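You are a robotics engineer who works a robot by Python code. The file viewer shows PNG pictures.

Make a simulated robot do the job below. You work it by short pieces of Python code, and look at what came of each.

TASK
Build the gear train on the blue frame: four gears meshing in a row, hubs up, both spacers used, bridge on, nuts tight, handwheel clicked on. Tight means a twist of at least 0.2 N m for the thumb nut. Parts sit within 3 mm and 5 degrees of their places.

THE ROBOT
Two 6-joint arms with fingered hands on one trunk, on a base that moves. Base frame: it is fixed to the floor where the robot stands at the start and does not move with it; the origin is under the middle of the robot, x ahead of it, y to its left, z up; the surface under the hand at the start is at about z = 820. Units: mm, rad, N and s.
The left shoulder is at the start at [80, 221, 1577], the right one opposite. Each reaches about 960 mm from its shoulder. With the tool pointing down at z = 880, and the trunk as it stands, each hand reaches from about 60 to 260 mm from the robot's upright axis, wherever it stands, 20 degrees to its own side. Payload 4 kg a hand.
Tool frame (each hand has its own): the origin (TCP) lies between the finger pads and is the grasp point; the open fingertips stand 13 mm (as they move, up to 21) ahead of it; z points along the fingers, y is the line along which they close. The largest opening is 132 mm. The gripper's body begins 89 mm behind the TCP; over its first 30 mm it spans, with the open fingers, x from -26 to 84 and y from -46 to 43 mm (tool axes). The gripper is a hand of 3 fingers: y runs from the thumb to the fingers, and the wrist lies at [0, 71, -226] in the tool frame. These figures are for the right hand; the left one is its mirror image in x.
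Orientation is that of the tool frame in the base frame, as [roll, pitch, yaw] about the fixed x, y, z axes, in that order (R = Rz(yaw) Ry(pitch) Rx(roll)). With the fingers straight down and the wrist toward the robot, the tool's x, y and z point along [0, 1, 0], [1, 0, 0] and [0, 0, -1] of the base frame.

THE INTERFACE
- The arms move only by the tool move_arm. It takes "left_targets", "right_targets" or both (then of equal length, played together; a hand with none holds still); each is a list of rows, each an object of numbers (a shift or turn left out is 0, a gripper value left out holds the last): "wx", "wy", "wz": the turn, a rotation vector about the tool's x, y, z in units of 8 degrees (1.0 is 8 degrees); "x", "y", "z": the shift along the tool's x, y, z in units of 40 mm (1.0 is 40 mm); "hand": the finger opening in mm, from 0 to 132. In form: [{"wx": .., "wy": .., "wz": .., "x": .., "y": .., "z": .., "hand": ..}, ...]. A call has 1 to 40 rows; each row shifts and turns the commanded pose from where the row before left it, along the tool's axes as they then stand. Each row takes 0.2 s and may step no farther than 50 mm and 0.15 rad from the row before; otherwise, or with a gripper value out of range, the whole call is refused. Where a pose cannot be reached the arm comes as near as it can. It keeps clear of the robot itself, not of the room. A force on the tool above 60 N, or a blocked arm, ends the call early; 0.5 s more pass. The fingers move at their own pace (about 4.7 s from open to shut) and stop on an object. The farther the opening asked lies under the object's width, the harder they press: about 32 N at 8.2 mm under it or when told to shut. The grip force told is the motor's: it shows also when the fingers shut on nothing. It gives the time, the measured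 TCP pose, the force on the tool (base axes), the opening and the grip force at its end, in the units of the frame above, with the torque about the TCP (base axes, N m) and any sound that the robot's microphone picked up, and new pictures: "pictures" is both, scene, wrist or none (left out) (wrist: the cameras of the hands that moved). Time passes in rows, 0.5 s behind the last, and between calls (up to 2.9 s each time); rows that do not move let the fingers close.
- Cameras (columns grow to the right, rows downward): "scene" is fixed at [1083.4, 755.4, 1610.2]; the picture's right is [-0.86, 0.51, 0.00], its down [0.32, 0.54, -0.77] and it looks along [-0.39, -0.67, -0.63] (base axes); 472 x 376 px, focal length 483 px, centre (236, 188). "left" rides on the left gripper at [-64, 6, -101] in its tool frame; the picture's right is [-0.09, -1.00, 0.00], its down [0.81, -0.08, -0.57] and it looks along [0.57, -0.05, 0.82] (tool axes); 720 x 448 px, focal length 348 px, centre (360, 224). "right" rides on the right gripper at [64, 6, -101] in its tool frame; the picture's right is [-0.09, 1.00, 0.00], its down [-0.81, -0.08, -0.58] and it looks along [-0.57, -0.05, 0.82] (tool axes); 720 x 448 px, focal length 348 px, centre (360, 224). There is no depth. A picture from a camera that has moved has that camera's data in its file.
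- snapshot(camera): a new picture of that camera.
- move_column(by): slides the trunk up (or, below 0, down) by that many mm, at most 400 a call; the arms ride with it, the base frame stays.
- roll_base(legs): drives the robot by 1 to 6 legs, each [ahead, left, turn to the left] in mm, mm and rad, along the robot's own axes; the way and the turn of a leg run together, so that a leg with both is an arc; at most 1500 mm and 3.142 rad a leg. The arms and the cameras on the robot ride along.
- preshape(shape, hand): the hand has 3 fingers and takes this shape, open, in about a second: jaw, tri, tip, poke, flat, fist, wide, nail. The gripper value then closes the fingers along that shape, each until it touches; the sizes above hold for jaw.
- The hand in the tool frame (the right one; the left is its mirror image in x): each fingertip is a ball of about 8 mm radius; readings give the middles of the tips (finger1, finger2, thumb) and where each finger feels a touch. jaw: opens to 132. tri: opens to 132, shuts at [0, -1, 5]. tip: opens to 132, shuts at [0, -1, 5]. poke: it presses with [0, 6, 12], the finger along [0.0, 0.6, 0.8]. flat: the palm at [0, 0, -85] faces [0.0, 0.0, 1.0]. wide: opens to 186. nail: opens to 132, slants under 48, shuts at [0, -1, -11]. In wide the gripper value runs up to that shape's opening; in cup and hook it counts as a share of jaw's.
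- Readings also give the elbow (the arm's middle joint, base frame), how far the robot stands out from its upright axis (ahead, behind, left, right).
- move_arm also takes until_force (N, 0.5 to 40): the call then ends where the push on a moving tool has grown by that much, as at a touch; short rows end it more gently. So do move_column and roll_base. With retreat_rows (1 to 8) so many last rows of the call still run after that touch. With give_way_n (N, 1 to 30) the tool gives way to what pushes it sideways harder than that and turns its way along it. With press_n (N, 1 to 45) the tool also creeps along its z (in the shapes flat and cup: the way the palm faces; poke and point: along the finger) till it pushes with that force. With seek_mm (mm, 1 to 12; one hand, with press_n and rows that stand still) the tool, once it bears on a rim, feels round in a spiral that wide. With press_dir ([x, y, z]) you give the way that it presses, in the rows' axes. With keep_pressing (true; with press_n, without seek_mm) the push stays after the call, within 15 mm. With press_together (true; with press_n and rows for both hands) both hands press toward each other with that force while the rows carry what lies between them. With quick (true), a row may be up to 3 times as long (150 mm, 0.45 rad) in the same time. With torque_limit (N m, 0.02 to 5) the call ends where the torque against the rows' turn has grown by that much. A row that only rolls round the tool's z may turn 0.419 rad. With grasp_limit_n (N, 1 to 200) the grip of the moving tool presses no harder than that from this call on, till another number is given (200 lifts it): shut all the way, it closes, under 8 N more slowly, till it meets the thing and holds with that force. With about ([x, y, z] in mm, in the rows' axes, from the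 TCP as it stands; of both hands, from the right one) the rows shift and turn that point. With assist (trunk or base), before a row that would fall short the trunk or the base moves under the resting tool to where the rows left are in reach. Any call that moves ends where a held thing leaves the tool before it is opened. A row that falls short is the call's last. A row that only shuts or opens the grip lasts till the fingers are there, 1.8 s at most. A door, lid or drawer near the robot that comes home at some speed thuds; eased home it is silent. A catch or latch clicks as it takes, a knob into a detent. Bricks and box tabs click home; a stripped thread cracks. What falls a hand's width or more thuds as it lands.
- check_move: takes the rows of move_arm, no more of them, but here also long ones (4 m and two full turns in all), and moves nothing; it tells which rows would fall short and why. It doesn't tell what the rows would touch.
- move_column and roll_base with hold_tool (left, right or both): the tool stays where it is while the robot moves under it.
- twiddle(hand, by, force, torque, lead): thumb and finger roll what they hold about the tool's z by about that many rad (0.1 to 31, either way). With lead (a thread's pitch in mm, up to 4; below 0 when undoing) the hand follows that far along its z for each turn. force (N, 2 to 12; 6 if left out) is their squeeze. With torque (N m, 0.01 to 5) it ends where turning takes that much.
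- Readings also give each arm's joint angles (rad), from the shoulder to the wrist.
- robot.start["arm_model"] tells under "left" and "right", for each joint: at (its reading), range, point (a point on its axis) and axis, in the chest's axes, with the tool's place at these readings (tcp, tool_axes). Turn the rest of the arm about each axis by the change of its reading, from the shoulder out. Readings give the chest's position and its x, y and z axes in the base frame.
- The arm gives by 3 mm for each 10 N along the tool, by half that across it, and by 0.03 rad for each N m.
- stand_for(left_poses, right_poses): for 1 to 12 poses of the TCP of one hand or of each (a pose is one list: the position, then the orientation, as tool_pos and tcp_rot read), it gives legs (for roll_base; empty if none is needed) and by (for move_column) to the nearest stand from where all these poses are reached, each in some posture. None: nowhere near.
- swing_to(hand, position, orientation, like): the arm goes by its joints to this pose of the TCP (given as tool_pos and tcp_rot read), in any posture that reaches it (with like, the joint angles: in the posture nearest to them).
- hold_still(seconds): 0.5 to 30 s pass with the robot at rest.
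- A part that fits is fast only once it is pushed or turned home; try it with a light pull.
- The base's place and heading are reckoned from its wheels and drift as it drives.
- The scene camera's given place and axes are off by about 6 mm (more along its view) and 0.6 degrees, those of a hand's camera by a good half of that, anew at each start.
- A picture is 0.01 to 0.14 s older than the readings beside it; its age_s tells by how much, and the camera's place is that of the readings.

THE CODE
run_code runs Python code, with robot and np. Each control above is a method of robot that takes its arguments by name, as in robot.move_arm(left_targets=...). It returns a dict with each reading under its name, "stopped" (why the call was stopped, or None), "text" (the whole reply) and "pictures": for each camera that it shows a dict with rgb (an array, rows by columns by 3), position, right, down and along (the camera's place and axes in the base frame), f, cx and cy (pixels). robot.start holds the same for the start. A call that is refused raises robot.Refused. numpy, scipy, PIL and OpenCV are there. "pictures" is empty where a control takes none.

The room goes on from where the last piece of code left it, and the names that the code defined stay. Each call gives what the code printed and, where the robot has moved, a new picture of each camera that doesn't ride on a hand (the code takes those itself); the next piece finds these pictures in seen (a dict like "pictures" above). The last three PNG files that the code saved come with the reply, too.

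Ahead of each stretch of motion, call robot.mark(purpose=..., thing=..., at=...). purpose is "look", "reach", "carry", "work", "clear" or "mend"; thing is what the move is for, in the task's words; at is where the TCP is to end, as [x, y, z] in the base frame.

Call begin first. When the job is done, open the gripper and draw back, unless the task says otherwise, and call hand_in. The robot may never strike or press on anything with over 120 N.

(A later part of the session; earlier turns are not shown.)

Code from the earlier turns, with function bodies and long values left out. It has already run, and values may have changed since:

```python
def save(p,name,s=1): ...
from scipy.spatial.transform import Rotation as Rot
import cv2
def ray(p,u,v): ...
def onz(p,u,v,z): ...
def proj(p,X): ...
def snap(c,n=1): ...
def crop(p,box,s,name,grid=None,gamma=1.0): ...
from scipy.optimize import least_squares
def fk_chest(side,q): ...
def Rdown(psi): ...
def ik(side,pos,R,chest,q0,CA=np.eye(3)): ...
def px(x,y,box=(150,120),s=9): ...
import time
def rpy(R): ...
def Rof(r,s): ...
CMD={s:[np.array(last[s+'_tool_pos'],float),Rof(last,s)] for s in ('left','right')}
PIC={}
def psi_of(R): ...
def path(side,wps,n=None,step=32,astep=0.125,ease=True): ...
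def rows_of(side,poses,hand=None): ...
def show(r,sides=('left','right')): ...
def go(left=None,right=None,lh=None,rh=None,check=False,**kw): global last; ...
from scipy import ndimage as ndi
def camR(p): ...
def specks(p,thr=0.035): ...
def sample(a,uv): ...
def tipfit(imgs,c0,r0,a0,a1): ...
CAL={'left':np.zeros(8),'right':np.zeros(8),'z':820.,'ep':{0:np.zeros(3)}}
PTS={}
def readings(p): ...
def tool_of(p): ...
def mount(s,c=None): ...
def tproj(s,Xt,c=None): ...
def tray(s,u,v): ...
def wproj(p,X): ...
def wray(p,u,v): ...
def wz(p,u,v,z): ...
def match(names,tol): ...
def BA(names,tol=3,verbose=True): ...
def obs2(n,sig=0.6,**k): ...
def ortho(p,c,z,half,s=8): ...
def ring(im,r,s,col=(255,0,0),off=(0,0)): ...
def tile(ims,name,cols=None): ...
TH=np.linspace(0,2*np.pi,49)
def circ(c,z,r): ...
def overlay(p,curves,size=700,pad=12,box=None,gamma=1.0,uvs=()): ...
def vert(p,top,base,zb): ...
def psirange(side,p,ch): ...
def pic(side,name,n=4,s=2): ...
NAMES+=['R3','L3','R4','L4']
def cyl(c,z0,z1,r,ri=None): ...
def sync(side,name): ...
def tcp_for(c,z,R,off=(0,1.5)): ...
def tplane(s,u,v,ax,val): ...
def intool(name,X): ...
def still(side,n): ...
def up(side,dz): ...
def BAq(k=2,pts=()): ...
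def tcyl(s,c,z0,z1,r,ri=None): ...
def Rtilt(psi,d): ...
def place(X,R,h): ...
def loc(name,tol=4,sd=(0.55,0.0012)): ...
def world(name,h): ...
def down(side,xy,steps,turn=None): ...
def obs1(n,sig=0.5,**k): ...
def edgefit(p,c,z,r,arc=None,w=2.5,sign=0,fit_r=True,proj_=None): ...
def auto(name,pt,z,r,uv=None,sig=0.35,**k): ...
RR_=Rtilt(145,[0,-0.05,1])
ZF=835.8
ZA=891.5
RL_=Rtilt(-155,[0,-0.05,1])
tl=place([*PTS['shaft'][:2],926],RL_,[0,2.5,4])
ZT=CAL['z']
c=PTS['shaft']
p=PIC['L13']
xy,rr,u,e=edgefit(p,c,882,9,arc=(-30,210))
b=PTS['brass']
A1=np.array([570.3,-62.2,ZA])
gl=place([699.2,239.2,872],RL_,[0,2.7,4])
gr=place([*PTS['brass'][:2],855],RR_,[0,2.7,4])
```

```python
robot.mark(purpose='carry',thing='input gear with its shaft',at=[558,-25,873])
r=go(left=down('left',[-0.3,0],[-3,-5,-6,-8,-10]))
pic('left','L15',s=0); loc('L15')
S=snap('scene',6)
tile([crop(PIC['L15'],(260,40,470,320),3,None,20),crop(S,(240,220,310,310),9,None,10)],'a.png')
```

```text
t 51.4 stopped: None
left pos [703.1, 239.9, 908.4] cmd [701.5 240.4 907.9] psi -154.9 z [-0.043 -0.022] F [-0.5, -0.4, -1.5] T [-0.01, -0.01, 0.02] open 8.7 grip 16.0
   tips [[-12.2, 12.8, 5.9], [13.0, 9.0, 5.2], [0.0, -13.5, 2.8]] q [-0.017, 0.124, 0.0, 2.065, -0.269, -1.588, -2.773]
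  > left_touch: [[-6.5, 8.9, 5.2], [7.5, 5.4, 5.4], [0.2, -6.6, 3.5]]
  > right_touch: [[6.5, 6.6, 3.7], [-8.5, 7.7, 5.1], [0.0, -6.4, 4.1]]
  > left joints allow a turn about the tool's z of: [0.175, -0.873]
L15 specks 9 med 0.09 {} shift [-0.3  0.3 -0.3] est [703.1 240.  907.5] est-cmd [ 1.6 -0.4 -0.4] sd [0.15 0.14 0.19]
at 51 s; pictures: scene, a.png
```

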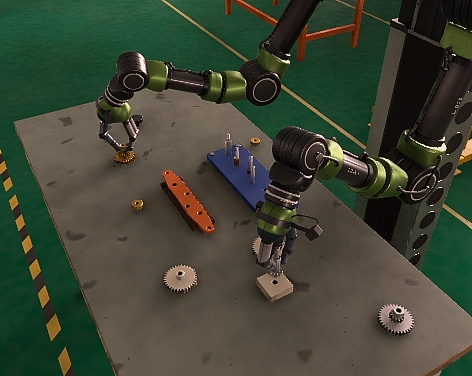

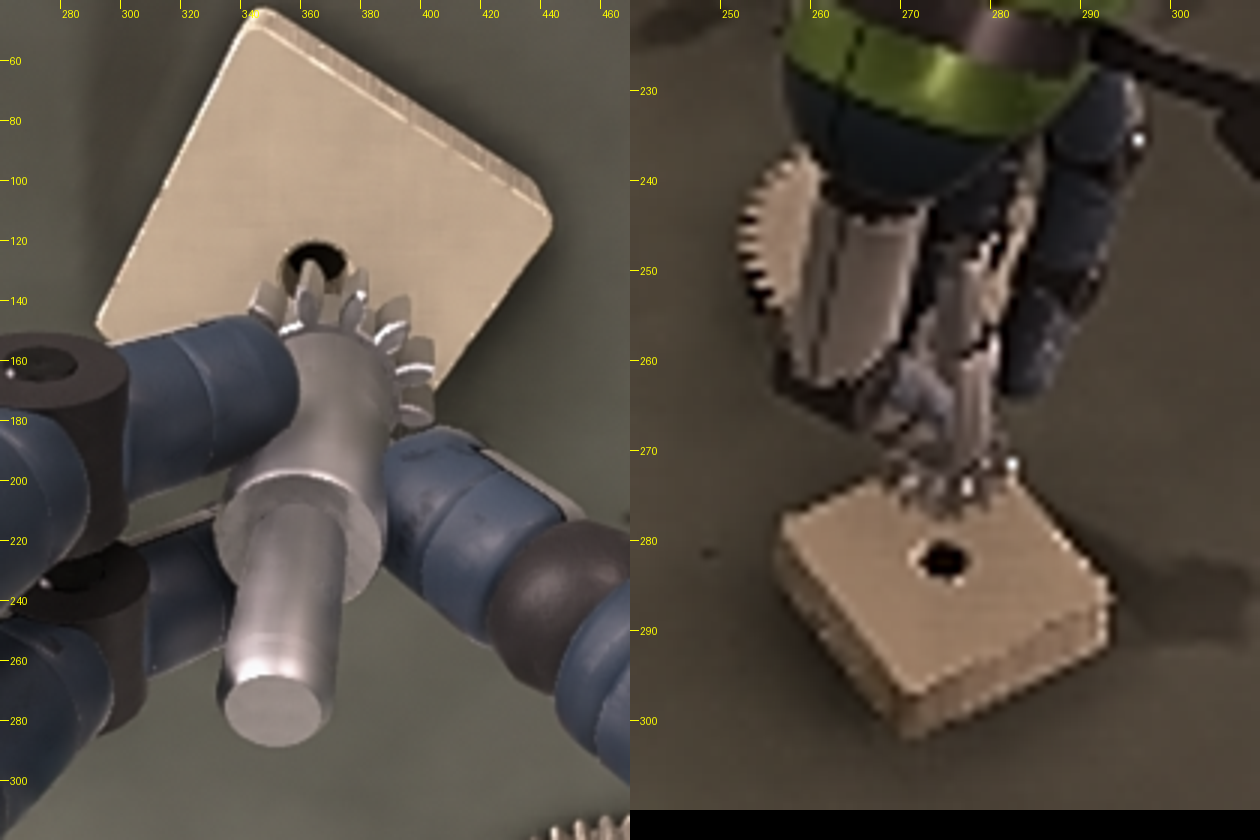

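```python
def track(n0,n1,pts,w=10,mask=None):
    """shift of the pixels pts (polygon) from picture n0 to n1"""
    m=np.zeros((448,720),np.uint8); cv2.fillPoly(m,[np.array(pts,np.int32)],1)
    if mask is not None: m&=mask.astype(np.uint8)
    v,u=np.nonzero(m); uv=np.c_[u,v]+0.5
    def feat(n):
        g=np.sqrt(PIC[n]['rgb'].mean(2)); return np.sqrt(ndi.gaussian_gradient_magnitude(g,0.8))[...,None]
    a=sample(feat(n0),uv)[:,0]; B=feat(n1)
    sc=lambda d:np.corrcoef(a,sample(B,uv+d)[:,0])[0,1]
    best=max(((dx,dy) for dx in range(-w,w+1) for dy in range(-w,w+1)),key=sc)
    best=max(((best[0]+dx,best[1]+dy) for dx in np.arange(-1,1.01,.125) for dy in np.arange(-1,1.01,.125)),key=sc)
    return np.array(best),sc(best)
def held_axis(s,ref,new,Xlow,poly,Xtop,rtop,uvtop,**k):
    lo=intool(ref,Xlow); d,c=track(ref,new,poly); lo2=tplane(s,*(tproj(s,lo)+d),2,lo[2])
    tp=intool(ref,Xtop); c0=tplane(s,*uvtop,2,tp[2])
    xy,rr,u,e=edgefit(PIC[new],c0,tp[2],rtop,proj_=lambda X:tproj(s,X),**k); tp2=np.r_[xy,tp[2]]
    ax=(lo2-tp2)/np.linalg.norm(lo2-tp2)
    print('low',lo.round(1),'->',lo2.round(1),d,'corr %.2f'%c,'| top',tp.round(1),'->',tp2.round(1),u.round(1),'r %.2f e %.2f'%(rr,e),'| axis',ax.round(3))
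    return lo2,tp2,ax
SH=dict(Xlow=[699.2,239.2,846],poly=[(352,148),(358,134),(380,135),(395,143),(402,162),(402,180),(388,180),(380,157),(365,153)],Xtop=[699.2,239.2,907.5],rtop=4.2)
held_axis('left','L14','L14',uvtop=(356,277),**SH)
lo,tp,ax=held_axis('left','L14','L15',uvtop=(351,276.5),**SH)
hL=lo+ax*21.5; print(hL,wz(PIC['L15'],365,129.5,837.5))
RL_=Rtilt(-175,ax); A0=np.array([554.9,-24.7,ZF]); tl=place(A0+[0,0,7],RL_,hL)
pl=path('left',[([665,150,925],Rtilt(-160,ax)),([612,15,930],Rtilt(-172,ax)),(tl+[12,0,28],RL_),(tl,RL_)],step=28)
print(np.array([p_+R_@hL for p_,R_ in pl]).round(0)); go(left=pl,check=True)
```

```text
low [-0.3  2.  29.9] -> [-0.3  2.  29.9] [0. 0.] corr 1.00 | top [ -0.4   5.2 -31.5] -> [ -0.1   4.2 -31.5] [356.2 277.5] r 4.13 e 0.12 | axis [-0.004 -0.036  0.999]
low [-0.3  2.  29.9] -> [-0.2  1.1 29.9] [2.125 0.375] corr 0.75 | top [ -0.4   5.2 -31.5] -> [ -0.1   5.4 -31.5] [351.2 277.2] r 4.12 e 0.31 | axis [-0.003 -0.071  0.997]
[-0.306 -0.435 51.352] [697.988 240.634 837.5  ]
[[694. 227. 860.]
 [684. 202. 866.]
 [673. 176. 871.]
 [663. 151. 874.]
 [653. 125. 875.]
 [644.  98. 877.]
 [635.  71. 878.]
 [625.  45. 878.]
 [613.  21. 879.]
 [596.  -2. 878.]
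 [574. -22. 873.]
 [560. -25. 859.]
 [555. -25. 843.]]
every row is in reach
left fingertips at the last pose, as now bent (base frame): [[546.0, -14.0, 889.0], [550.0, -38.0, 889.0], [572.0, -24.0, 889.0]]
at 51 s; pictures: scene
```

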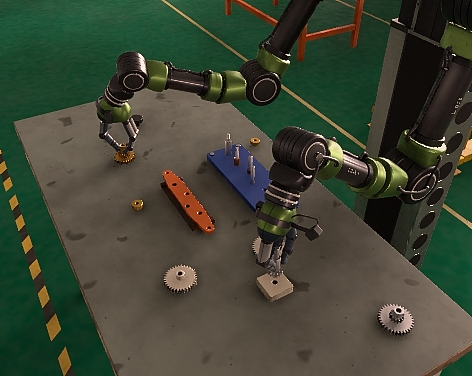

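```python
r=go(left=pl)
pic('left','L16'); loc('L16')
for a in ('a1','a2','a3'): print(a,wproj(PIC['L16'],PTS[a]))
lo,tp,ax=held_axis('left','L14','L16',uvtop=(351,276.5),**SH); hL=lo+ax*21.5
print(world('L16',hL)-A0)
def tcirc(s,c,ax,r):
    e1=np.cross(ax,[0,1,0.]);e1/=np.linalg.norm(e1);e2=np.cross(ax,e1)
    return tproj(s,c+r*(np.cos(TH)[:,None]*e1+np.sin(TH)[:,None]*e2))
overlay(PIC['L16'],[circ(A0,ZF,5.2)],1000,uvs=[tcirc('left',lo-ax*1,ax,14.7),tcirc('left',lo+ax*7,ax,14.7),tcirc('left',lo-ax*2,ax,9),tcirc('left',tp+ax*25.5,ax,9)]).save('a.png')
```

```text
t 54.5 stopped: None
left pos [558.8, -25.9, 892.7] cmd [558.1 -24.6 894.1] psi -174.7 z [-0.067 -0.007] F [0.0, 0.0, -0.3] T [0.0, 0.0, 0.02] open 8.7 grip 15.9
   tips [[-12.2, 12.8, 5.9], [13.0, 9.0, 5.2], [0.0, -13.5, 2.8]] q [-0.81, 0.014, 0.0, 2.152, -0.487, -1.717, -2.424]
  > left_touch: [[-7.5, 9.0, 4.9], [7.1, 5.8, 4.9], [0.9, -6.8, 3.5]]
  > right_touch: [[5.7, 6.6, 4.4], [-7.6, 8.2, 5.1], [0.2, -7.3, 4.7]]
  > left joints allow a turn about the tool's z of: [0.524, -0.524]
L16 specks 5 med 0.09 {} shift [-0.   0.  -0.1] est [559.  -25.2 892.9] est-cmd [ 0.9 -0.6 -1.2] sd [0.21 0.14 0.23]
a1 [379.014 292.462]
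a2 [319.466 349.077]
a3 [331.58 407.02]
low [-0.3  2.  29.9] -> [-0.1  1.  29.9] [2.375 0.625] corr 0.62 | top [ -0.4   5.2 -31.5] -> [ -0.    5.6 -31.5] [350.5 277.2] r 4.18 e 0.35 | axis [-0.002 -0.075  0.997]
[ 1.292 -0.589  5.816]
at 54 s; pictures: scene, L16.png, a.png
```

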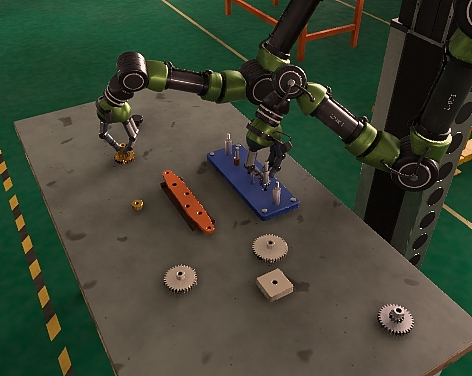

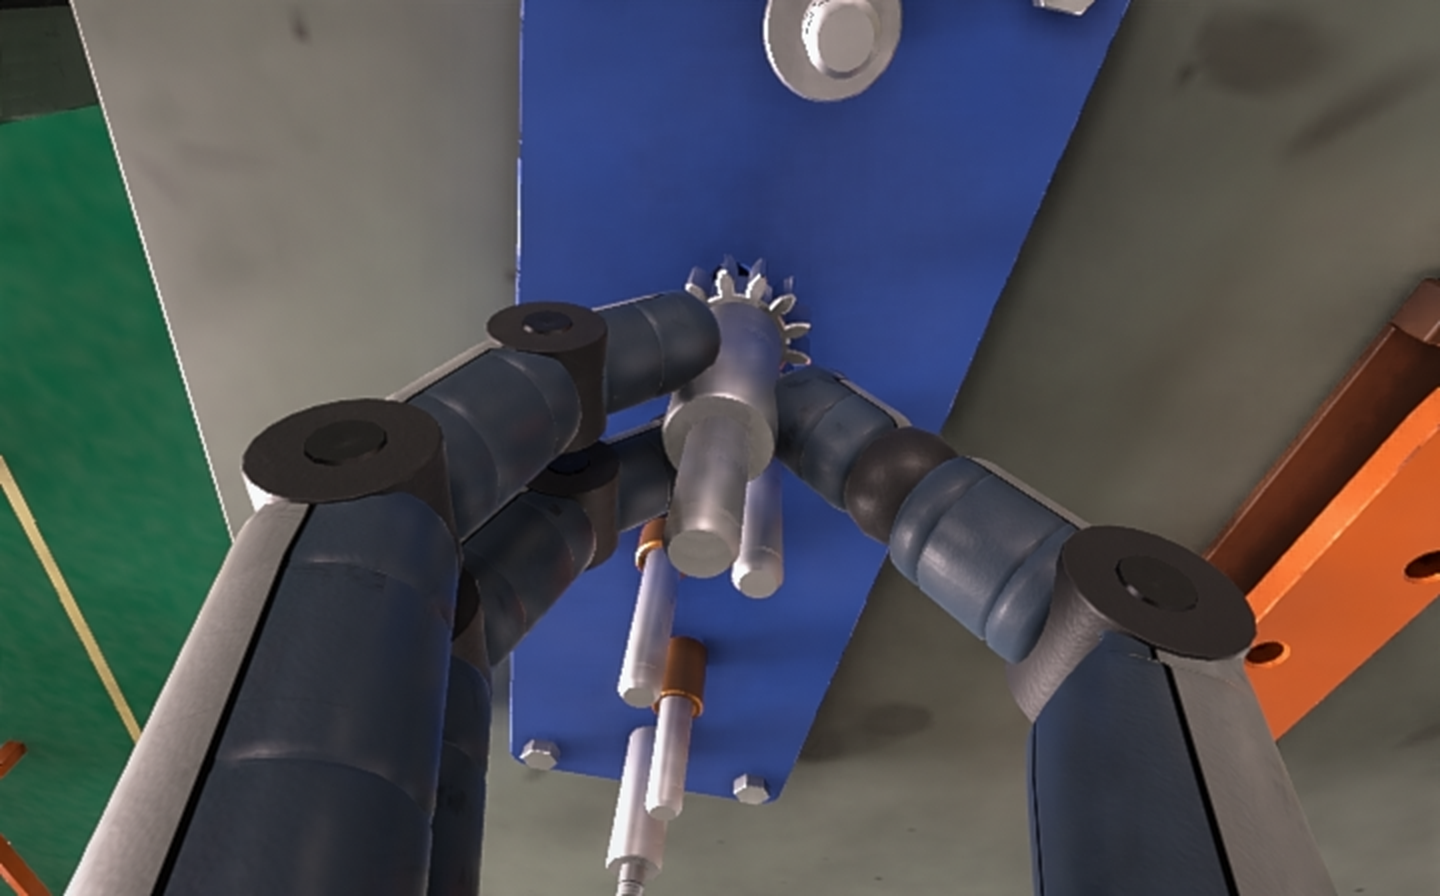

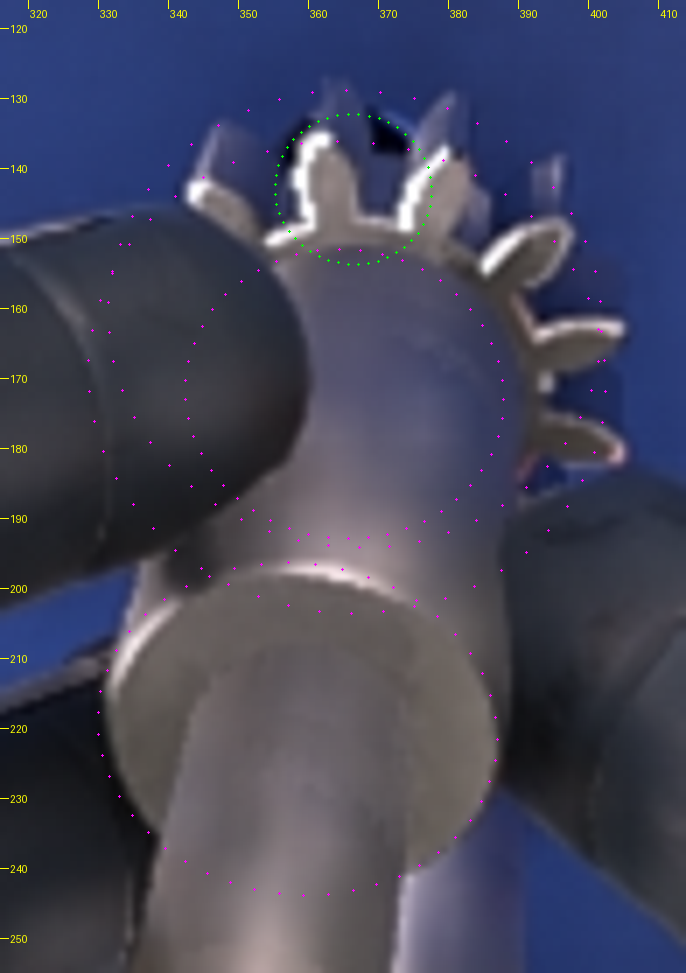

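```python
for a in ('a1','a2','a3'): auto('L16',a,ZA,3.8,w=1.5)
auto('L16','studL',902.3,3,(422.5,19.5)); PTS['studL']=np.array([559.7,31.3,902.3])
loc('L16')
lo=np.array([-0.3,0.1,29.9]); ax=(lo-tp)/np.linalg.norm(lo-tp); hL=lo+ax*21; print(ax,hL,world('L16',hL)-A0)
sync('left','L16'); RL_=Rtilt(-175,ax)
r=go(left=path('left',[(place(A0+[0,0,2],RL_,hL),RL_)],n=2))
pic('left','L17',s=0); loc('L17')
for a in ('a1','a2','a3'): auto('L17',a,ZA,3.8,w=1.5)
auto('L17','studL',902.3,3); loc('L17'); print(world('L17',hL)-A0)
S=snap('scene',6); crop(S,(235,150,295,210),10,'a.png',10);
```

```text
L16 a1 [570.3 -62.1] r 3.87 [379.3 292.3] e 0.26
L16 a2 [ 551.7 -104.8] r 3.91 [319.9 349.1] e 0.14
L16 a3 [ 564.  -153.8] r 3.78 [331.7 406.9] e 0.29
L16 studL [559.5  31.4] r 3.07 [422.6  19.6] e 0.30
L16 specks 5 med 0.17 {'a1': np.float64(0.4), 'a2': np.float64(0.5), 'a3': np.float64(0.1), 'studL': np.float64(0.4)} shift [ 0.  -0.1 -0. ] est [559.  -25.3 893. ] est-cmd [ 0.9 -0.7 -1.1] sd [0.06 0.06 0.13]
[-0.004 -0.09   0.996] [-0.389 -1.781 50.815] [ 2.502 -0.357  6.33 ]
t 55.3 stopped: None
left pos [558.0, -24.6, 889.1] cmd [557.7 -24.6 888.6] psi -175.3 z [-0.091 -0.012] F [0.5, 0.1, -1.2] T [0.03, -0.05, 0.01] open 8.7 grip 16.1
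   tips [[-12.2, 12.8, 5.9], [13.0, 9.0, 5.2], [0.0, -13.5, 2.8]] q [-0.796, 0.012, 0.0, 2.145, -0.459, -1.717, -2.431]
  > left_touch: [[-7.6, 7.8, 5.7], [7.7, 6.3, 4.8], [-0.1, -7.1, 3.5]]
  > right_touch: [[5.9, 6.6, 4.0], [-8.1, 8.0, 5.2], [-0.3, -6.6, 3.9]]
  > left joints allow a turn about the tool's z of: [0.524, -0.524]
L17 specks 5 med 0.17 {} shift [ 0.1 -0.2 -0.3] est [557.9 -24.3 888.5] est-cmd [ 0.2  0.3 -0. ] sd [0.21 0.14 0.22]
L17 a1 [570.5 -62.4] r 3.84 [382.2 303.3] e 0.15
L17 a2 [ 551.6 -105. ] r 3.84 [321.7 358.3] e 0.11
L17 a3 [ 564.2 -154. ] r 3.75 [334.5 415.6] e 0.14
L17 studL [559.8  31.3] r 3.03 [425.8  28. ] e 0.19
L17 specks 5 med 0.20 {'a1': np.float64(0.4), 'a2': np.float64(0.1), 'a3': np.float64(0.2), 'studL': np.float64(0.1)} shift [-0.  -0.2 -0.5] est [557.8 -24.3 888.4] est-cmd [ 0.1  0.3 -0.1] sd [0.05 0.06 0.12]
[-0.025  0.322  1.863]
at 55 s; pictures: scene, a.png
```

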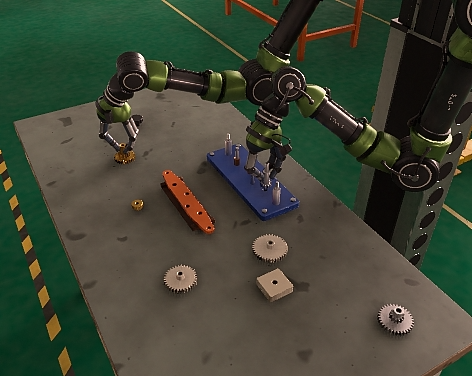

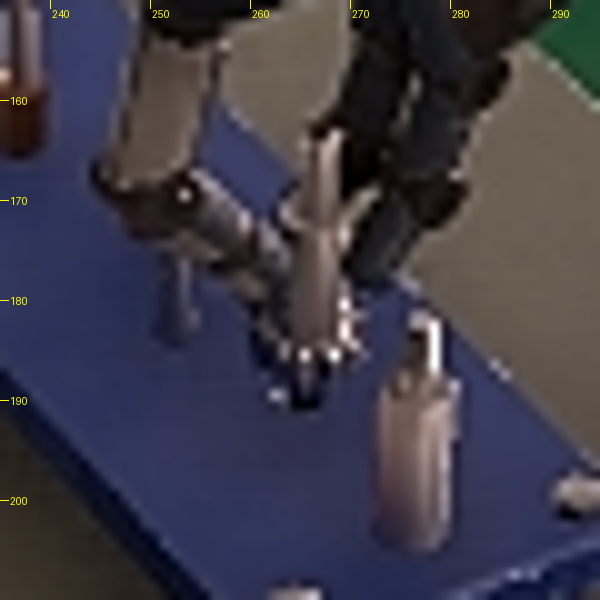

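```python
sync('left','L17')
r=go(left=down('left',[0,-0.3],[2]*8+[1]),until_force=4)
pic('left','L18',s=1); loc('L18'); print(world('L18',hL)-A0, world('L18',tp))
```

```text
t 57.3 stopped: None
left pos [558.3, -25.4, 872.9] cmd [557.8 -24.6 871.4] psi -175.3 z [-0.091 -0.012] F [-0.5, 0.1, 1.3] T [0.06, 0.01, 0.0] open 8.6 grip 16.1
   tips [[-12.2, 12.8, 5.9], [12.0, 8.6, 5.8], [0.0, -13.5, 2.8]] q [-0.798, -0.003, 0.0, 2.114, -0.457, -1.676, -2.409]
  > left_touch: [[-6.6, 8.0, 6.2], [7.1, 6.5, 4.6], [-0.2, -6.9, 3.9]]
  > right_touch: [[6.1, 6.9, 4.2], [-8.4, 7.7, 6.1], [-0.4, -6.5, 4.1]]
  > left joints allow a turn about the tool's z of: [0.524, -0.524]
L18 specks 4 med 0.11 {} shift [ 0.2 -0.1  0.4] est [557.8 -25.3 873.1] est-cmd [ 0.  -0.7  1.7] sd [0.2  0.13 0.2 ]
[  0.07   -0.698 -13.468] [555.047 -25.394 904.99 ]
at 57 s; pictures: scene, L18.png
```

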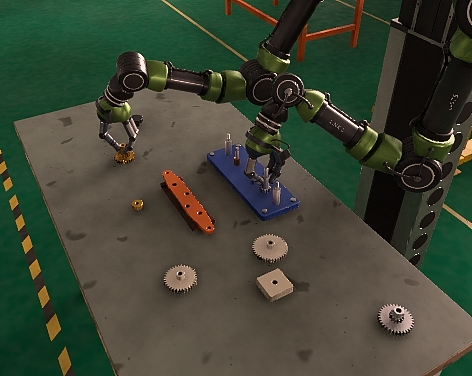

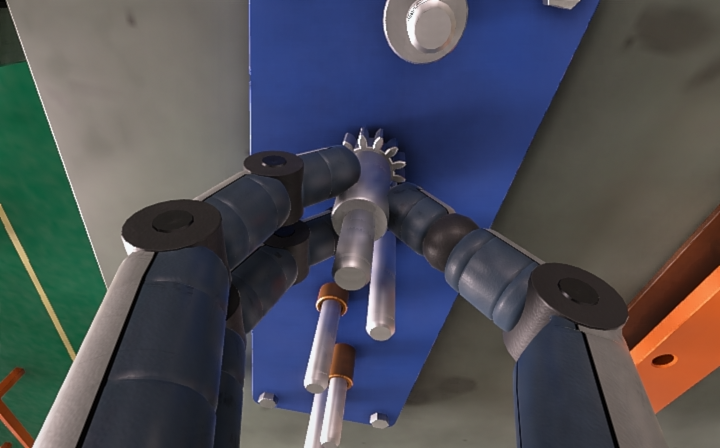

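```python
def phase(name,c,z,uvs,N):
    W=np.array([wz(PIC[name],u,v,z) for u,v in uvs])[:,:2]-np.array(c)[:2]; a=np.arctan2(W[:,1],W[:,0])
    m=np.exp(1j*N*a).mean(); print('r',np.linalg.norm(W,axis=1).round(1),'ang',np.degrees(a).round(1),'fit %.2f'%abs(m)); return np.degrees(np.angle(m))/N
ph0=phase('L18',world('L18',lo),world('L18',lo)[2]+1,[(343,142.5),(362.3,134.6),(380.3,137.5),(396.5,148),(404.6,163),(404.5,181)],13); print(ph0)
robot.mark(purpose='clear',thing='input gear with its shaft',at=(CMD['left'][0]+[0,0,62]).tolist())
r=go(left=still('left',2)+path('left',[up('left',62)],n=4),lh=30)
pic('left','L19',s=0)
G3=wz(PIC['L1'],263.5,117.5,853.3); print(G3)
RL_=Rtilt(-125,[0,-0.07,1]); tl=place([*G3[:2],884],RL_,[0,2.7,4])
hR=intool('R14',[*PTS['brass'][:2],ZT]); RR_=Rtilt(182,[0,-0.07,1]); tr=place(A1+[0,0,7],RR_,hR+[0,-0.7,0])
pl=path('left',[([560,60,945],Rtilt(-166,[0,-0.08,1])),(tl+[0,-40,35],RL_),(tl,RL_)],n=18)
pr=path('right',[up('right',25),([770,-305,920],Rtilt(150,[0,-0.06,1])),(tr+[22,-18,12],Rtilt(180,[0,-0.07,1])),(tr,RR_)],n=18)
go(left=pl,right=pr,check=True)
robot.mark(purpose='carry',thing='brass gear',at=place([*A1[:2],ZF],RR_,hR).tolist())
r=go(left=pl,right=pr,lh=34)
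pic('left','L20',s=0); loc('L20'); pic('right','R20'); loc('R20')
tile([crop(PIC['L19'],(310,80,410,200),6,None,10),crop(PIC['L20'],(270,50,470,230),4,None,10)],'a.png')
```

```text
r [15.2 15.3 15.  15.  15.  15.3] ang [138.9 108.2  82.3  53.9  27.2  -2.7] fit 0.97
-1.2726138665300666
t 59.9 stopped: None
left pos [557.8, -24.2, 933.9] cmd [557.8 -24.6 933.4] psi -175.3 z [-0.091 -0.012] F [-0.3, -0.9, 0.1] T [-0.01, 0.01, 0.0] open 31.3 grip 0.1
   tips [[-12.0, 23.3, 5.2], [12.2, 23.0, 4.6], [-0.3, -23.9, 4.9]] q [-0.798, 0.079, 0.0, 2.222, -0.473, -1.845, -2.496]
  > right_touch: [[6.2, 7.0, 3.6], [-7.5, 8.6, 5.4], [0.2, -6.9, 3.7]]
  > left joints allow a turn about the tool's z of: [0.524, -0.349]
[538.239 424.012 853.3  ]
every row is in reach
left fingertips at the last pose, as now bent (base frame): [[516.0, 414.0, 884.0], [536.0, 400.0, 884.0], [553.0, 445.0, 882.0]]
right fingertips at the last pose, as now bent (base frame): [[564.0, -75.0, 932.0], [561.0, -51.0, 932.0], [587.0, -63.0, 932.0]]
t 64.7 stopped: None
left pos [539.2, 427.0, 887.8] cmd [539.9 426.4 887.8] psi -124.9 z [-0.033 -0.057] F [-0.4, 1.1, -0.2] T [0.01, -0.03, 0.02] open 33.5 grip 0.1
   tips [[-11.6, 25.6, 5.1], [11.6, 24.5, 4.5], [0.5, -26.4, 3.9]] q [0.578, -0.141, 0.0, 2.297, -0.218, -1.555, -2.82]
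right pos [573.3, -63.0, 938.0] cmd [573.5 -62.8 936.1] psi -178.5 z [-0.079 -0.004] F [-0.3, 0.5, -3.8] T [-0.02, 0.01, -0.01] open 8.8 grip 16.5
   tips [[11.6, 9.9, 5.0], [-12.3, 11.9, 5.8], [0.4, -11.8, 1.4]] q [-0.541, -0.033, 0.0, 2.354, -0.297, -1.756, -2.768]
  > right_touch: [[6.6, 7.0, 4.9], [-8.3, 7.9, 4.6], [-0.4, -6.2, 4.1]]
  > left joints allow a turn about the tool's z of: [0.175, -0.873]
  > right joints allow a turn about the tool's z of: [0.524, -0.175]
L20 specks 11 med 0.13 {} shift [-0.1 -0.8  0.1] est [538.7 426.5 887.7] est-cmd [-1.2  0.  -0.1] sd [0.17 0.17 0.19]
R20 specks 9 med 0.13 {} shift [ 0.4 -0.2 -0.7] est [575.  -63.  936.7] est-cmd [ 1.5 -0.2  0.6] sd [0.29 0.24 0.28]
at 65 s; pictures: scene, R20.png, a.png
```

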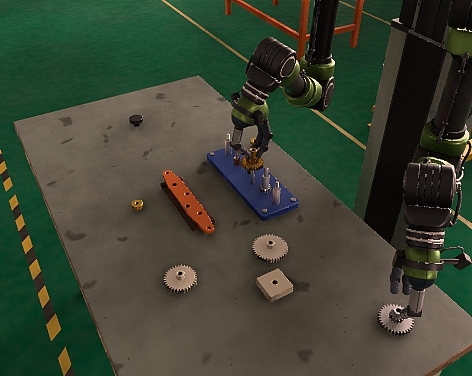

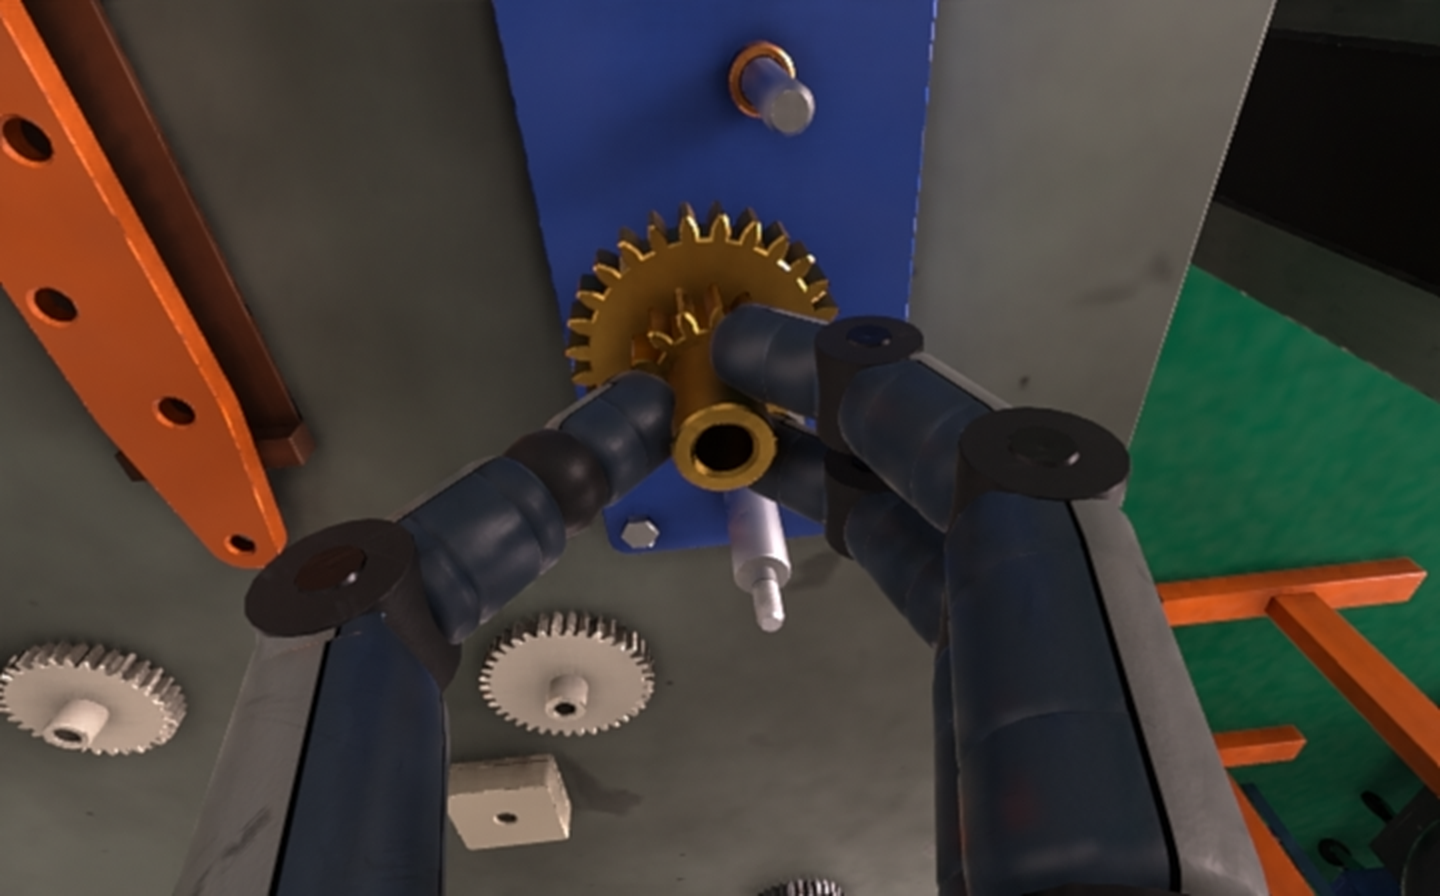

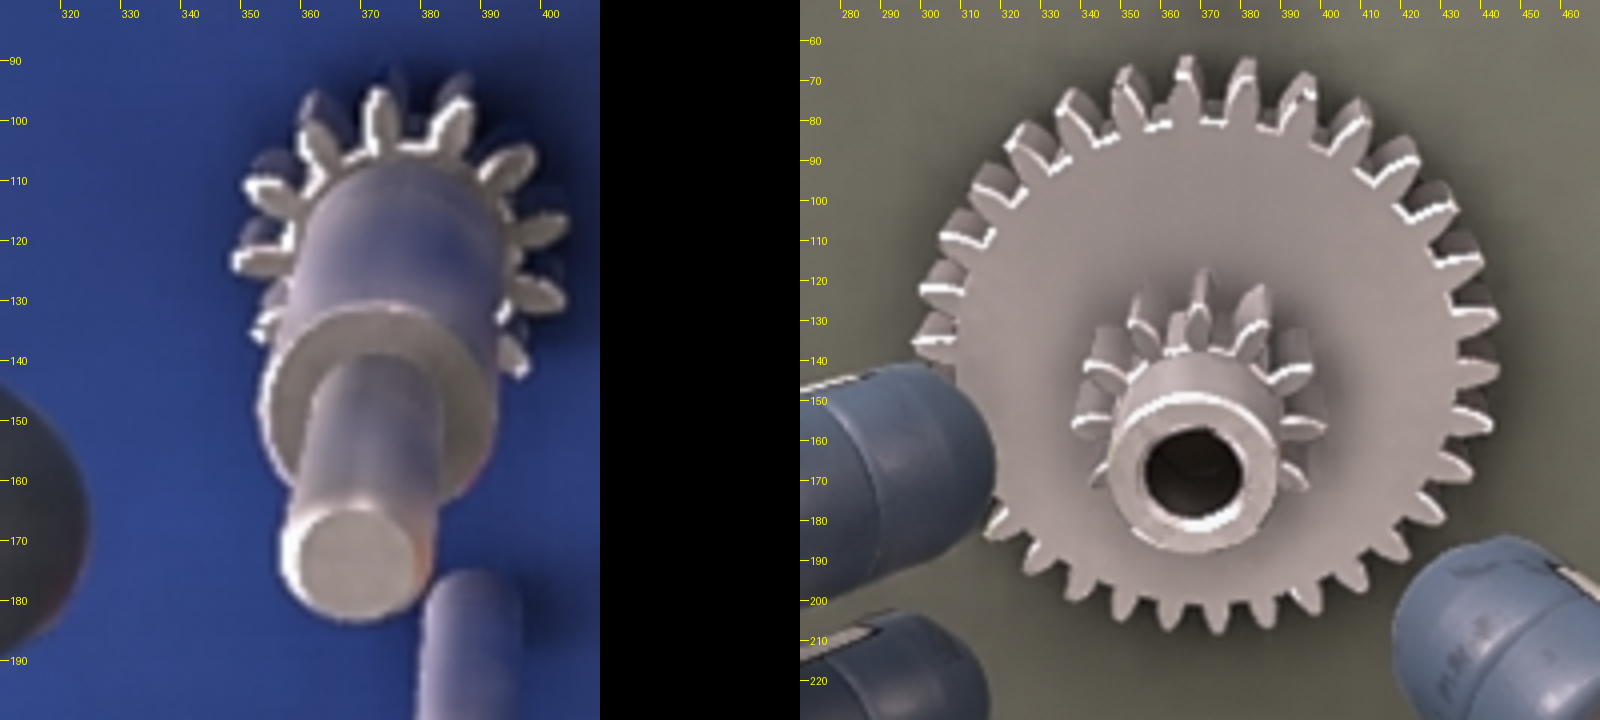

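```python
obs2('R20',b2=(28,139),b1=(52.5,305),b0=(174.5,412),bL=(240.5,544),g2=(566,709),g1=(68,735),boltLF=(639.5,535))
auto('R20','a2',ZA,3.8,w=1.5); auto('R20','studL',902.3,3,w=1.2); loc('R20')
b=PTS['brass']
BR=dict(Xlow=[b[0],b[1],ZT+8],poly=[(290,185),(288,158),(305,124),(330,108),(362,103),(392,114),(412,138),(396,146),(380,130),(355,124),(330,130),(312,146),(302,170),(300,185)],Xtop=[b[0],b[1],864.3],rtop=5.15)
held_axis('right','R14','R14',uvtop=(359,223),**BR)
lo,tp,ax=held_axis('right','R14','R20',uvtop=(362,223.5),**BR); hR=lo+ax*8; print(hR,world('R20',hR)-A1)
loc('L19')
ph0=phase('L19',A0,844.5,[(348.5,123.7),(350.5,110.8),(360,100),(372.8,94.5),(387.8,96),(399,105),(404.7,116.8),(404,130.3),(397.8,142.8)],13); print(ph0)
overlay(PIC['R20'],[],1100,uvs=[tcirc('right',lo-ax*0.5,ax,29),tcirc('right',lo+ax*7.5,ax,29),tcirc('right',tp,ax,9)],gamma=0.7).save('a.png')
```

```text
R20 a2 [ 551.7 -104.9] r 3.84 [394.8  55.9] e 0.27
R20 studL [559.7  31.8] r 3.13 [385.7 312.3] e 0.17
R20 specks 9 med 0.40 {'b2': np.float64(0.9), 'b1': np.float64(1.4), 'b0': np.float64(1.3), 'bL': np.float64(1.0), 'g2': np.float64(0.4), 'g1': np.float64(0.2), 'boltLF': np.float64(1.4), 'a2': np.float64(0.1), 'studL': np.float64(0.4)} shift [ 0.2 -0.1 -1. ] est [574.8 -62.9 936.4] est-cmd [ 1.3 -0.1  0.3] sd [0.12 0.11 0.19]
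low [-0.7  1.7 29.8] -> [-0.7  1.7 29.8] [0. 0.] corr 1.00 | top [-0.6  3.5 -6. ] -> [-1.1  3.  -6. ] [359.2 223.9] r 4.89 e 0.24 | axis [ 0.01  -0.037  0.999]
low [-0.7  1.7 29.8] -> [-0.5  1.  29.8] [-1.75  -0.375] corr 0.71 | top [-0.6  3.5 -6. ] -> [-1.2  4.  -6. ] [362. 224.] r 4.83 e 0.22 | axis [ 0.02  -0.084  0.996]
[-0.306  0.297 37.745] [ 1.263 -0.575  7.276]
L19 specks 9 med 0.23 {} shift [-0.4 -0.4 -0.4] est [557.2 -24.2 933.9] est-cmd [-0.5  0.4  0.5] sd [0.22 0.16 0.25]
r [15.2 15.3 14.9 15.1 15.4 15.2 15.5 15.5 16.3] ang [-166.8  166.2  136.8  108.8   79.1   50.8   24.6   -2.9  -31.1] fit 0.95
-2.4844580716477513
at 65 s; pictures: a.png
```

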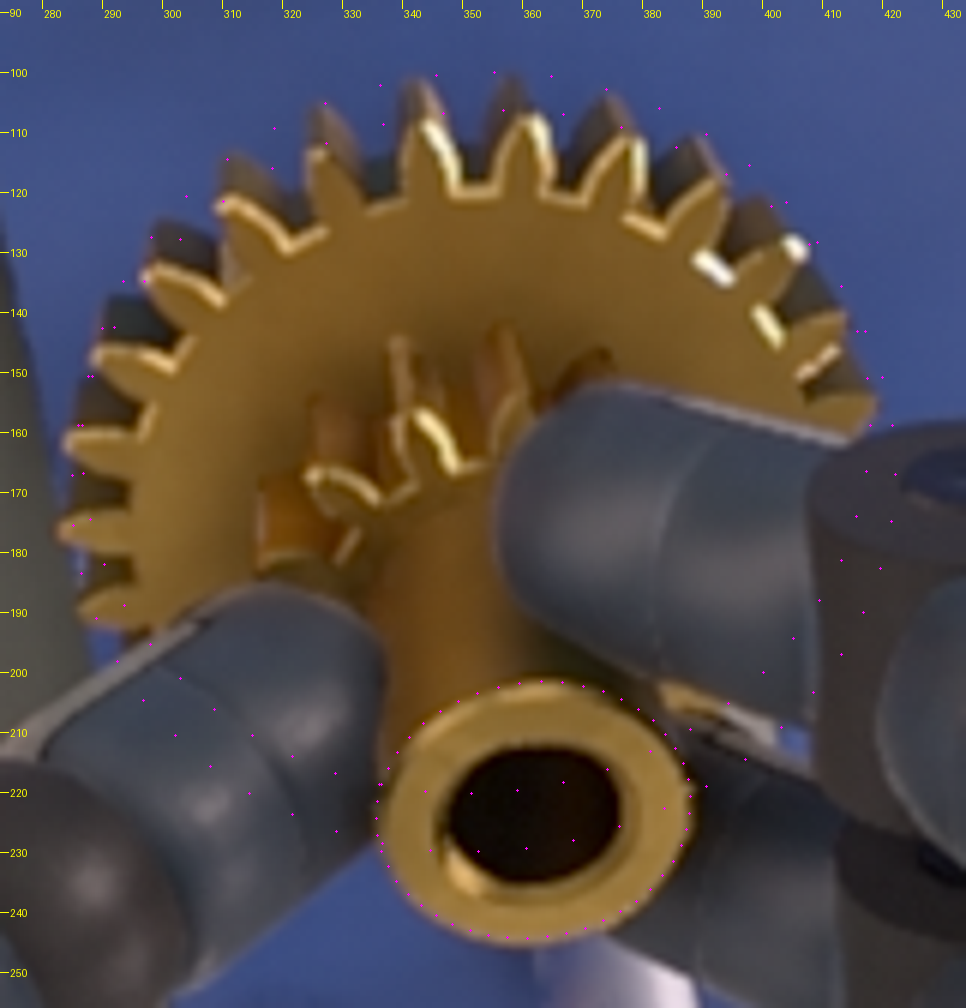

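```python
def gearfit(s,tips,N,r,zt,top,H,idx=None):
    """tips: image points of successive tooth tips (clockwise in the picture); zt: their tool z; top: image point of the hub's top centre, H above them"""
    tips=np.array(tips,float); k=np.arange(len(tips)) if idx is None else np.array(idx)
    W=tplane(s,*tips[0],2,zt); x0=np.array([0,0,zt,0,0,np.arctan2(W[1],W[0]),r])
    def M(x): return Rot.from_rotvec([x[3],x[4],0]).as_matrix()@Rot.from_euler('z',x[5]).as_matrix()
    def f(x):
        a=2*np.pi*k/N; Pp=x[:3]+(x[6]*np.c_[np.cos(a),np.sin(a),0*a])@M(x).T
        return np.r_[(tproj(s,Pp)-tips).ravel()/0.7,(tproj(s,x[:3]-H*M(x)[:,2])-top)/0.4,(x[2]-zt)/0.4,(x[6]-r)/0.3]
    so=least_squares(f,x0); x=so.x; print('centre',x[:3].round(2),'axis',M(x)[:,2].round(3),'r %.2f'%x[6],'rms %.2f'%np.sqrt(np.mean(so.fun**2)))
    return x[:3],M(x)[:,2],M(x)[:,0]
c,ax,e0=gearfit('right',[(285.8,189.5),(282.5,176),(283.5,161.3),(288,146.8),(296.3,133.3),(309,121.5),(325.3,112.7),(343.7,107.8),(362,107),(379,110.5),(394,117.5),(405.8,127.8),(414,140.5),(419,155)],27,29,37.7-9.3,(362,223.6),34.2)
hR=c+ax*9.3; print(hR,world('R20',hR)-A1)
def mesh_turn(cA,phA,NA,cB,phB,NB):
    """turn (deg) of gear B so that it meshes with the standing gear A"""
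    g=np.degrees(np.arctan2(cB[1]-cA[1],cB[0]-cA[0]))
    s=(phA-g)*NA/360+(phB-g-180)*NB/360
    return ((0.5-s+0.5)%1-0.5)*360/NB
def az(v): return np.degrees(np.arctan2(v[1],v[0]))
d=mesh_turn(A0,-2.0,13,A1,az(Rtilt(182,ax)@e0),27); print('turn',d)
```

```text
centre [-0.34  0.28 28.46] axis [ 0.032 -0.109  0.994] r 29.10 rms 0.66
[-0.046 -0.736 37.702] [ 2.303 -0.808  7.238]
turn 0.54902922424836
at 65 s; pictures: none, as the robot has not moved
```

```python
ax=np.array([0.02,-0.108,0.994]); hR=np.array([-0.15,-0.73,37.7]); RR_=Rtilt(182.5,ax)
sync('right','R20'); r=go(right=path('right',[(place(A1+[0,0,2.5],RR_,hR),RR_)],n=2))
pic('right','R21',s=0); loc('R21'); auto('R21','a2',ZA,3.8,w=1.5); auto('R21','studL',902.3,3,w=1.2); loc('R21')
d,c_=track('R20','R21',BR['poly']); e=world('R21',hR)-A1; print(d,c_,e)
if np.linalg.norm(e[:2])<1.0 and np.abs(d).max()<1.2:
    sync('right','R21'); r=go(right=down('right',-0.7*e,[2]*5+[4]*3+[5]*4+[3]+[2]*7),until_force=6)
    pic('right','R22',s=1); loc('R22'); print(world('R22',hR))
```

```text
t 65.7 stopped: None
right pos [572.6, -61.9, 930.3] cmd [573.7 -63.  931.5] psi -177.5 z [-0.104  0.018] F [0.5, 0.4, -2.3] T [0.01, 0.01, -0.02] open 8.8 grip 15.8
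   tips [[11.6, 9.9, 5.0], [-12.3, 11.9, 5.8], [0.4, -11.8, 1.4]] q [-0.517, -0.037, 0.0, 2.346, -0.246, -1.752, -2.773]
  > right_touch: [[6.3, 7.6, 4.7], [-7.7, 8.2, 4.8], [0.5, -6.3, 3.6]]
  > right joints allow a turn about the tool's z of: [0.524, -0.175]
R21 specks 7 med 0.25 {} shift [-0.1 -0.4  0.4] est [573.2 -62.3 930.9] est-cmd [-0.5  0.6 -0.7] sd [0.29 0.26 0.32]
R21 a2 [ 551.5 -104.7] r 3.80 [392.2  56.1] e 0.24
R21 studL [559.5  31.4] r 3.00 [379.8 315.5] e 0.19
R21 specks 7 med 0.20 {'a2': np.float64(0.2), 'studL': np.float64(0.3)} shift [-0.1 -0.5  0.5] est [573.2 -62.5 930.9] est-cmd [-0.5  0.5 -0.6] sd [0.12 0.12 0.25]
[-0.125 -0.125] 0.968185954951815 [-0.278  0.59   1.855]
t 70.0 stopped: None
right pos [573.0, -63.0, 873.0] cmd [573.4 -62.9 871.9] psi -177.5 z [-0.102  0.017] F [1.6, -1.1, 1.5] T [-0.03, 0.01, -0.03] open 8.3 grip 16.1
   tips [[11.6, 9.9, 5.0], [-12.2, 11.4, 4.9], [-0.7, -13.1, 2.9]] q [-0.517, -0.127, 0.0, 2.244, -0.243, -1.564, -2.728]
  > right_touch: [[7.1, 7.1, 5.1], [-8.3, 8.5, 4.7], [-0.3, -7.3, 4.5]]
  > right joints allow a turn about the tool's z of: [0.873, -0.175]
R22 specks 3 med 0.18 {} shift [-0.2 -0.1  0.6] est [573.2 -63.2 873.8] est-cmd [-0.2 -0.3  1.9] sd [0.23 0.27 0.25]
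[570.037 -62.274 836.266]
at 70 s; pictures: scene, R22.png
```

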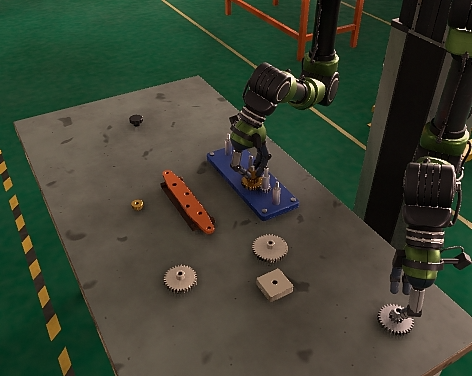

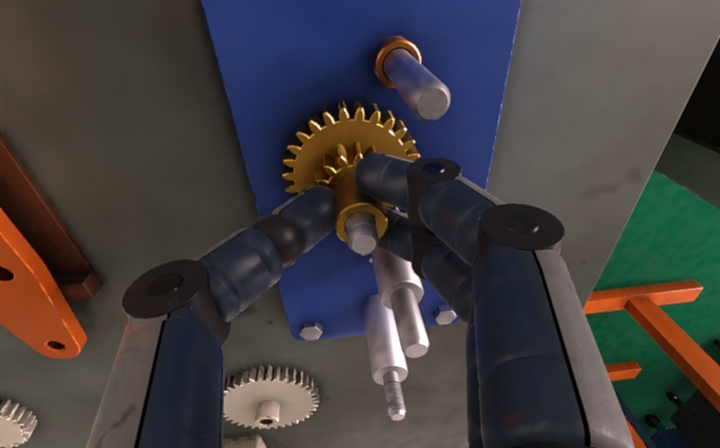

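```python
for a in ('a1','a2'): auto('R22',a,ZA,3.8,w=2)
auto('R22','studL',902.3,3,w=1.5)
robot.mark(purpose='clear',thing='brass gear',at=[545,-410,940])
r=go(right=still('right',2)+path('right',[up('right',58)],n=4),rh=30)
pic('right','R23',s=0); loc('R23')
RR_=Rtilt(125,[0,-0.08,1])
pr=path('right',[([570,-200,940],Rtilt(162,[0,-0.1,1])),([545,-410,940],RR_)]); go(right=pr,check=True)
r=go(right=pr,rh=44)
obs1('L1',g3=(263.5,117.5)); obs1('L20',g3=(368.3,168.3)); PTS['g3']=G3.copy()
for n in ('R3','L3','L6','L11','L15','L18'): NAMES.remove(n)
t0=time.time(); BAq(2,('a1','a2','a3','g3','studL','studR')); print(time.time()-t0); ZT=CAL['z']
g=PTS['g3']
tile([overlay(PIC['L20'],[circ(g,ZT+9.3,34),circ(g,ZT+20.3,14),circ(g,ZT+21,9),circ(g,ZT+32.3,9)],800),crop(PIC['R23'],(285,60,425,210),6,None,10,0.8)],'a.png')
```

```text
R22 a1 [570.3 -62.4] r 3.93 [364.  244.9] e 0.13
R22 a2 [ 551.7 -104.9] r 3.79 [432.5 104.5] e 0.28
R22 studL [559.6  31.5] r 3.14 [398.2 417.3] e 0.14
t 73.3 stopped: None
right pos [573.0, -62.8, 929.9] cmd [573.4 -62.9 929.9] psi -177.5 z [-0.102  0.017] F [-0.5, -0.7, 0.3] T [0.03, -0.02, -0.03] open 32.0 grip 0.1
   tips [[12.7, 23.3, 5.1], [-12.4, 23.0, 4.8], [-0.7, -23.9, 3.9]] q [-0.517, -0.044, 0.0, 2.346, -0.246, -1.745, -2.772]
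  > right joints allow a turn about the tool's z of: [0.524, -0.175]
R23 specks 9 med 0.19 {} shift [-0.2  0.2 -0.2] est [572.5 -63.1 930. ] est-cmd [-0.9 -0.2  0. ] sd [0.26 0.31 0.34]
every row is in reach
right fingertips at the last pose, as now bent (base frame): [[523.0, -398.0, 937.0], [542.0, -384.0, 937.0], [560.0, -429.0, 934.0]]
t 76.4 stopped: None
right pos [546.4, -411.1, 940.4] cmd [ 545. -410.  940.] psi 125.3 z [-0.048  0.064] F [0.3, -0.6, -0.8] T [0.03, 0.0, 0.0] open 45.0 grip 0.1
   tips [[11.6, 29.2, 5.0], [-11.9, 29.8, 5.3], [-0.4, -30.6, 3.9]] q [0.529, -0.049, 0.0, 2.384, -0.246, -1.756, -2.834]
  > right joints allow a turn about the tool's z of: [0.698, -0.175]
L [2.3975, 3.0891, 4.4161, 0.0046, 0.0012, -0.0004, 0.0003, -0.0004] 
R [3.2504, 3.7057, -2.5165, -0.0022, 0.0, -0.0036, 0.0, -0.0003] 
sd [0.2813, 0.2167, 0.3523, 0.0006, 0.0005, 0.0006, 0.0005, 0.001, 0.3284] z 820.52 {0: array([0.804, 0.527, 0.002]), 1: array([ 0., -0., -0.])} specks 88
R22 n 6 med 0.11 bad 0 est-tcp [ 0.2 -0.1  1.   1.7 -0.2  0.7] est-cam [-0.5  0.1  0.4 -2.2  1.4 -1.7] est-cmd [-0.2 -0.2  2. ]
R23 n 12 med 0.15 bad 1 est-tcp [-0.4 -0.1 -0.2  1.2 -0.1  1.2] est-cam [ 0.2  0.8 -0.7 -0.4 -0.1 -0.7] est-cmd [-0.8  0.  -0.3]
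a1 [570.3 -62.2 891.5] sd [0.2 0.2 0.3] res [0.2 0.4 0.1 0.3 0.1 0.  0.2 0.1 0.1]
a2 [ 551.6 -104.8  891.5] sd [0.2 0.2 0.3] res [0.3 0.1 0.2 0.2 0.2 0.1 0.1 0.1]
a3 [ 564.1 -153.9  891.5] sd [0.2 0.2 0.3] res [1.1 0.4 0.1 0.1 0.1 0.1 0.1]
g3 [539.2 423.9 851.3] sd [1.2 0.7 2.8] res [0.1 0.1]
studL [559.6  31.4 902.5] sd [0.2 0.3 0.4] res [0.2 0.2 0.2 0.1 0.  0.1]
studR [ 560.8 -208.7  902.2] sd [0.2 0.3 0.5] res [0.1 0.1 0.4]
3.7905640602111816
at 76 s; pictures: scene, a.png
```

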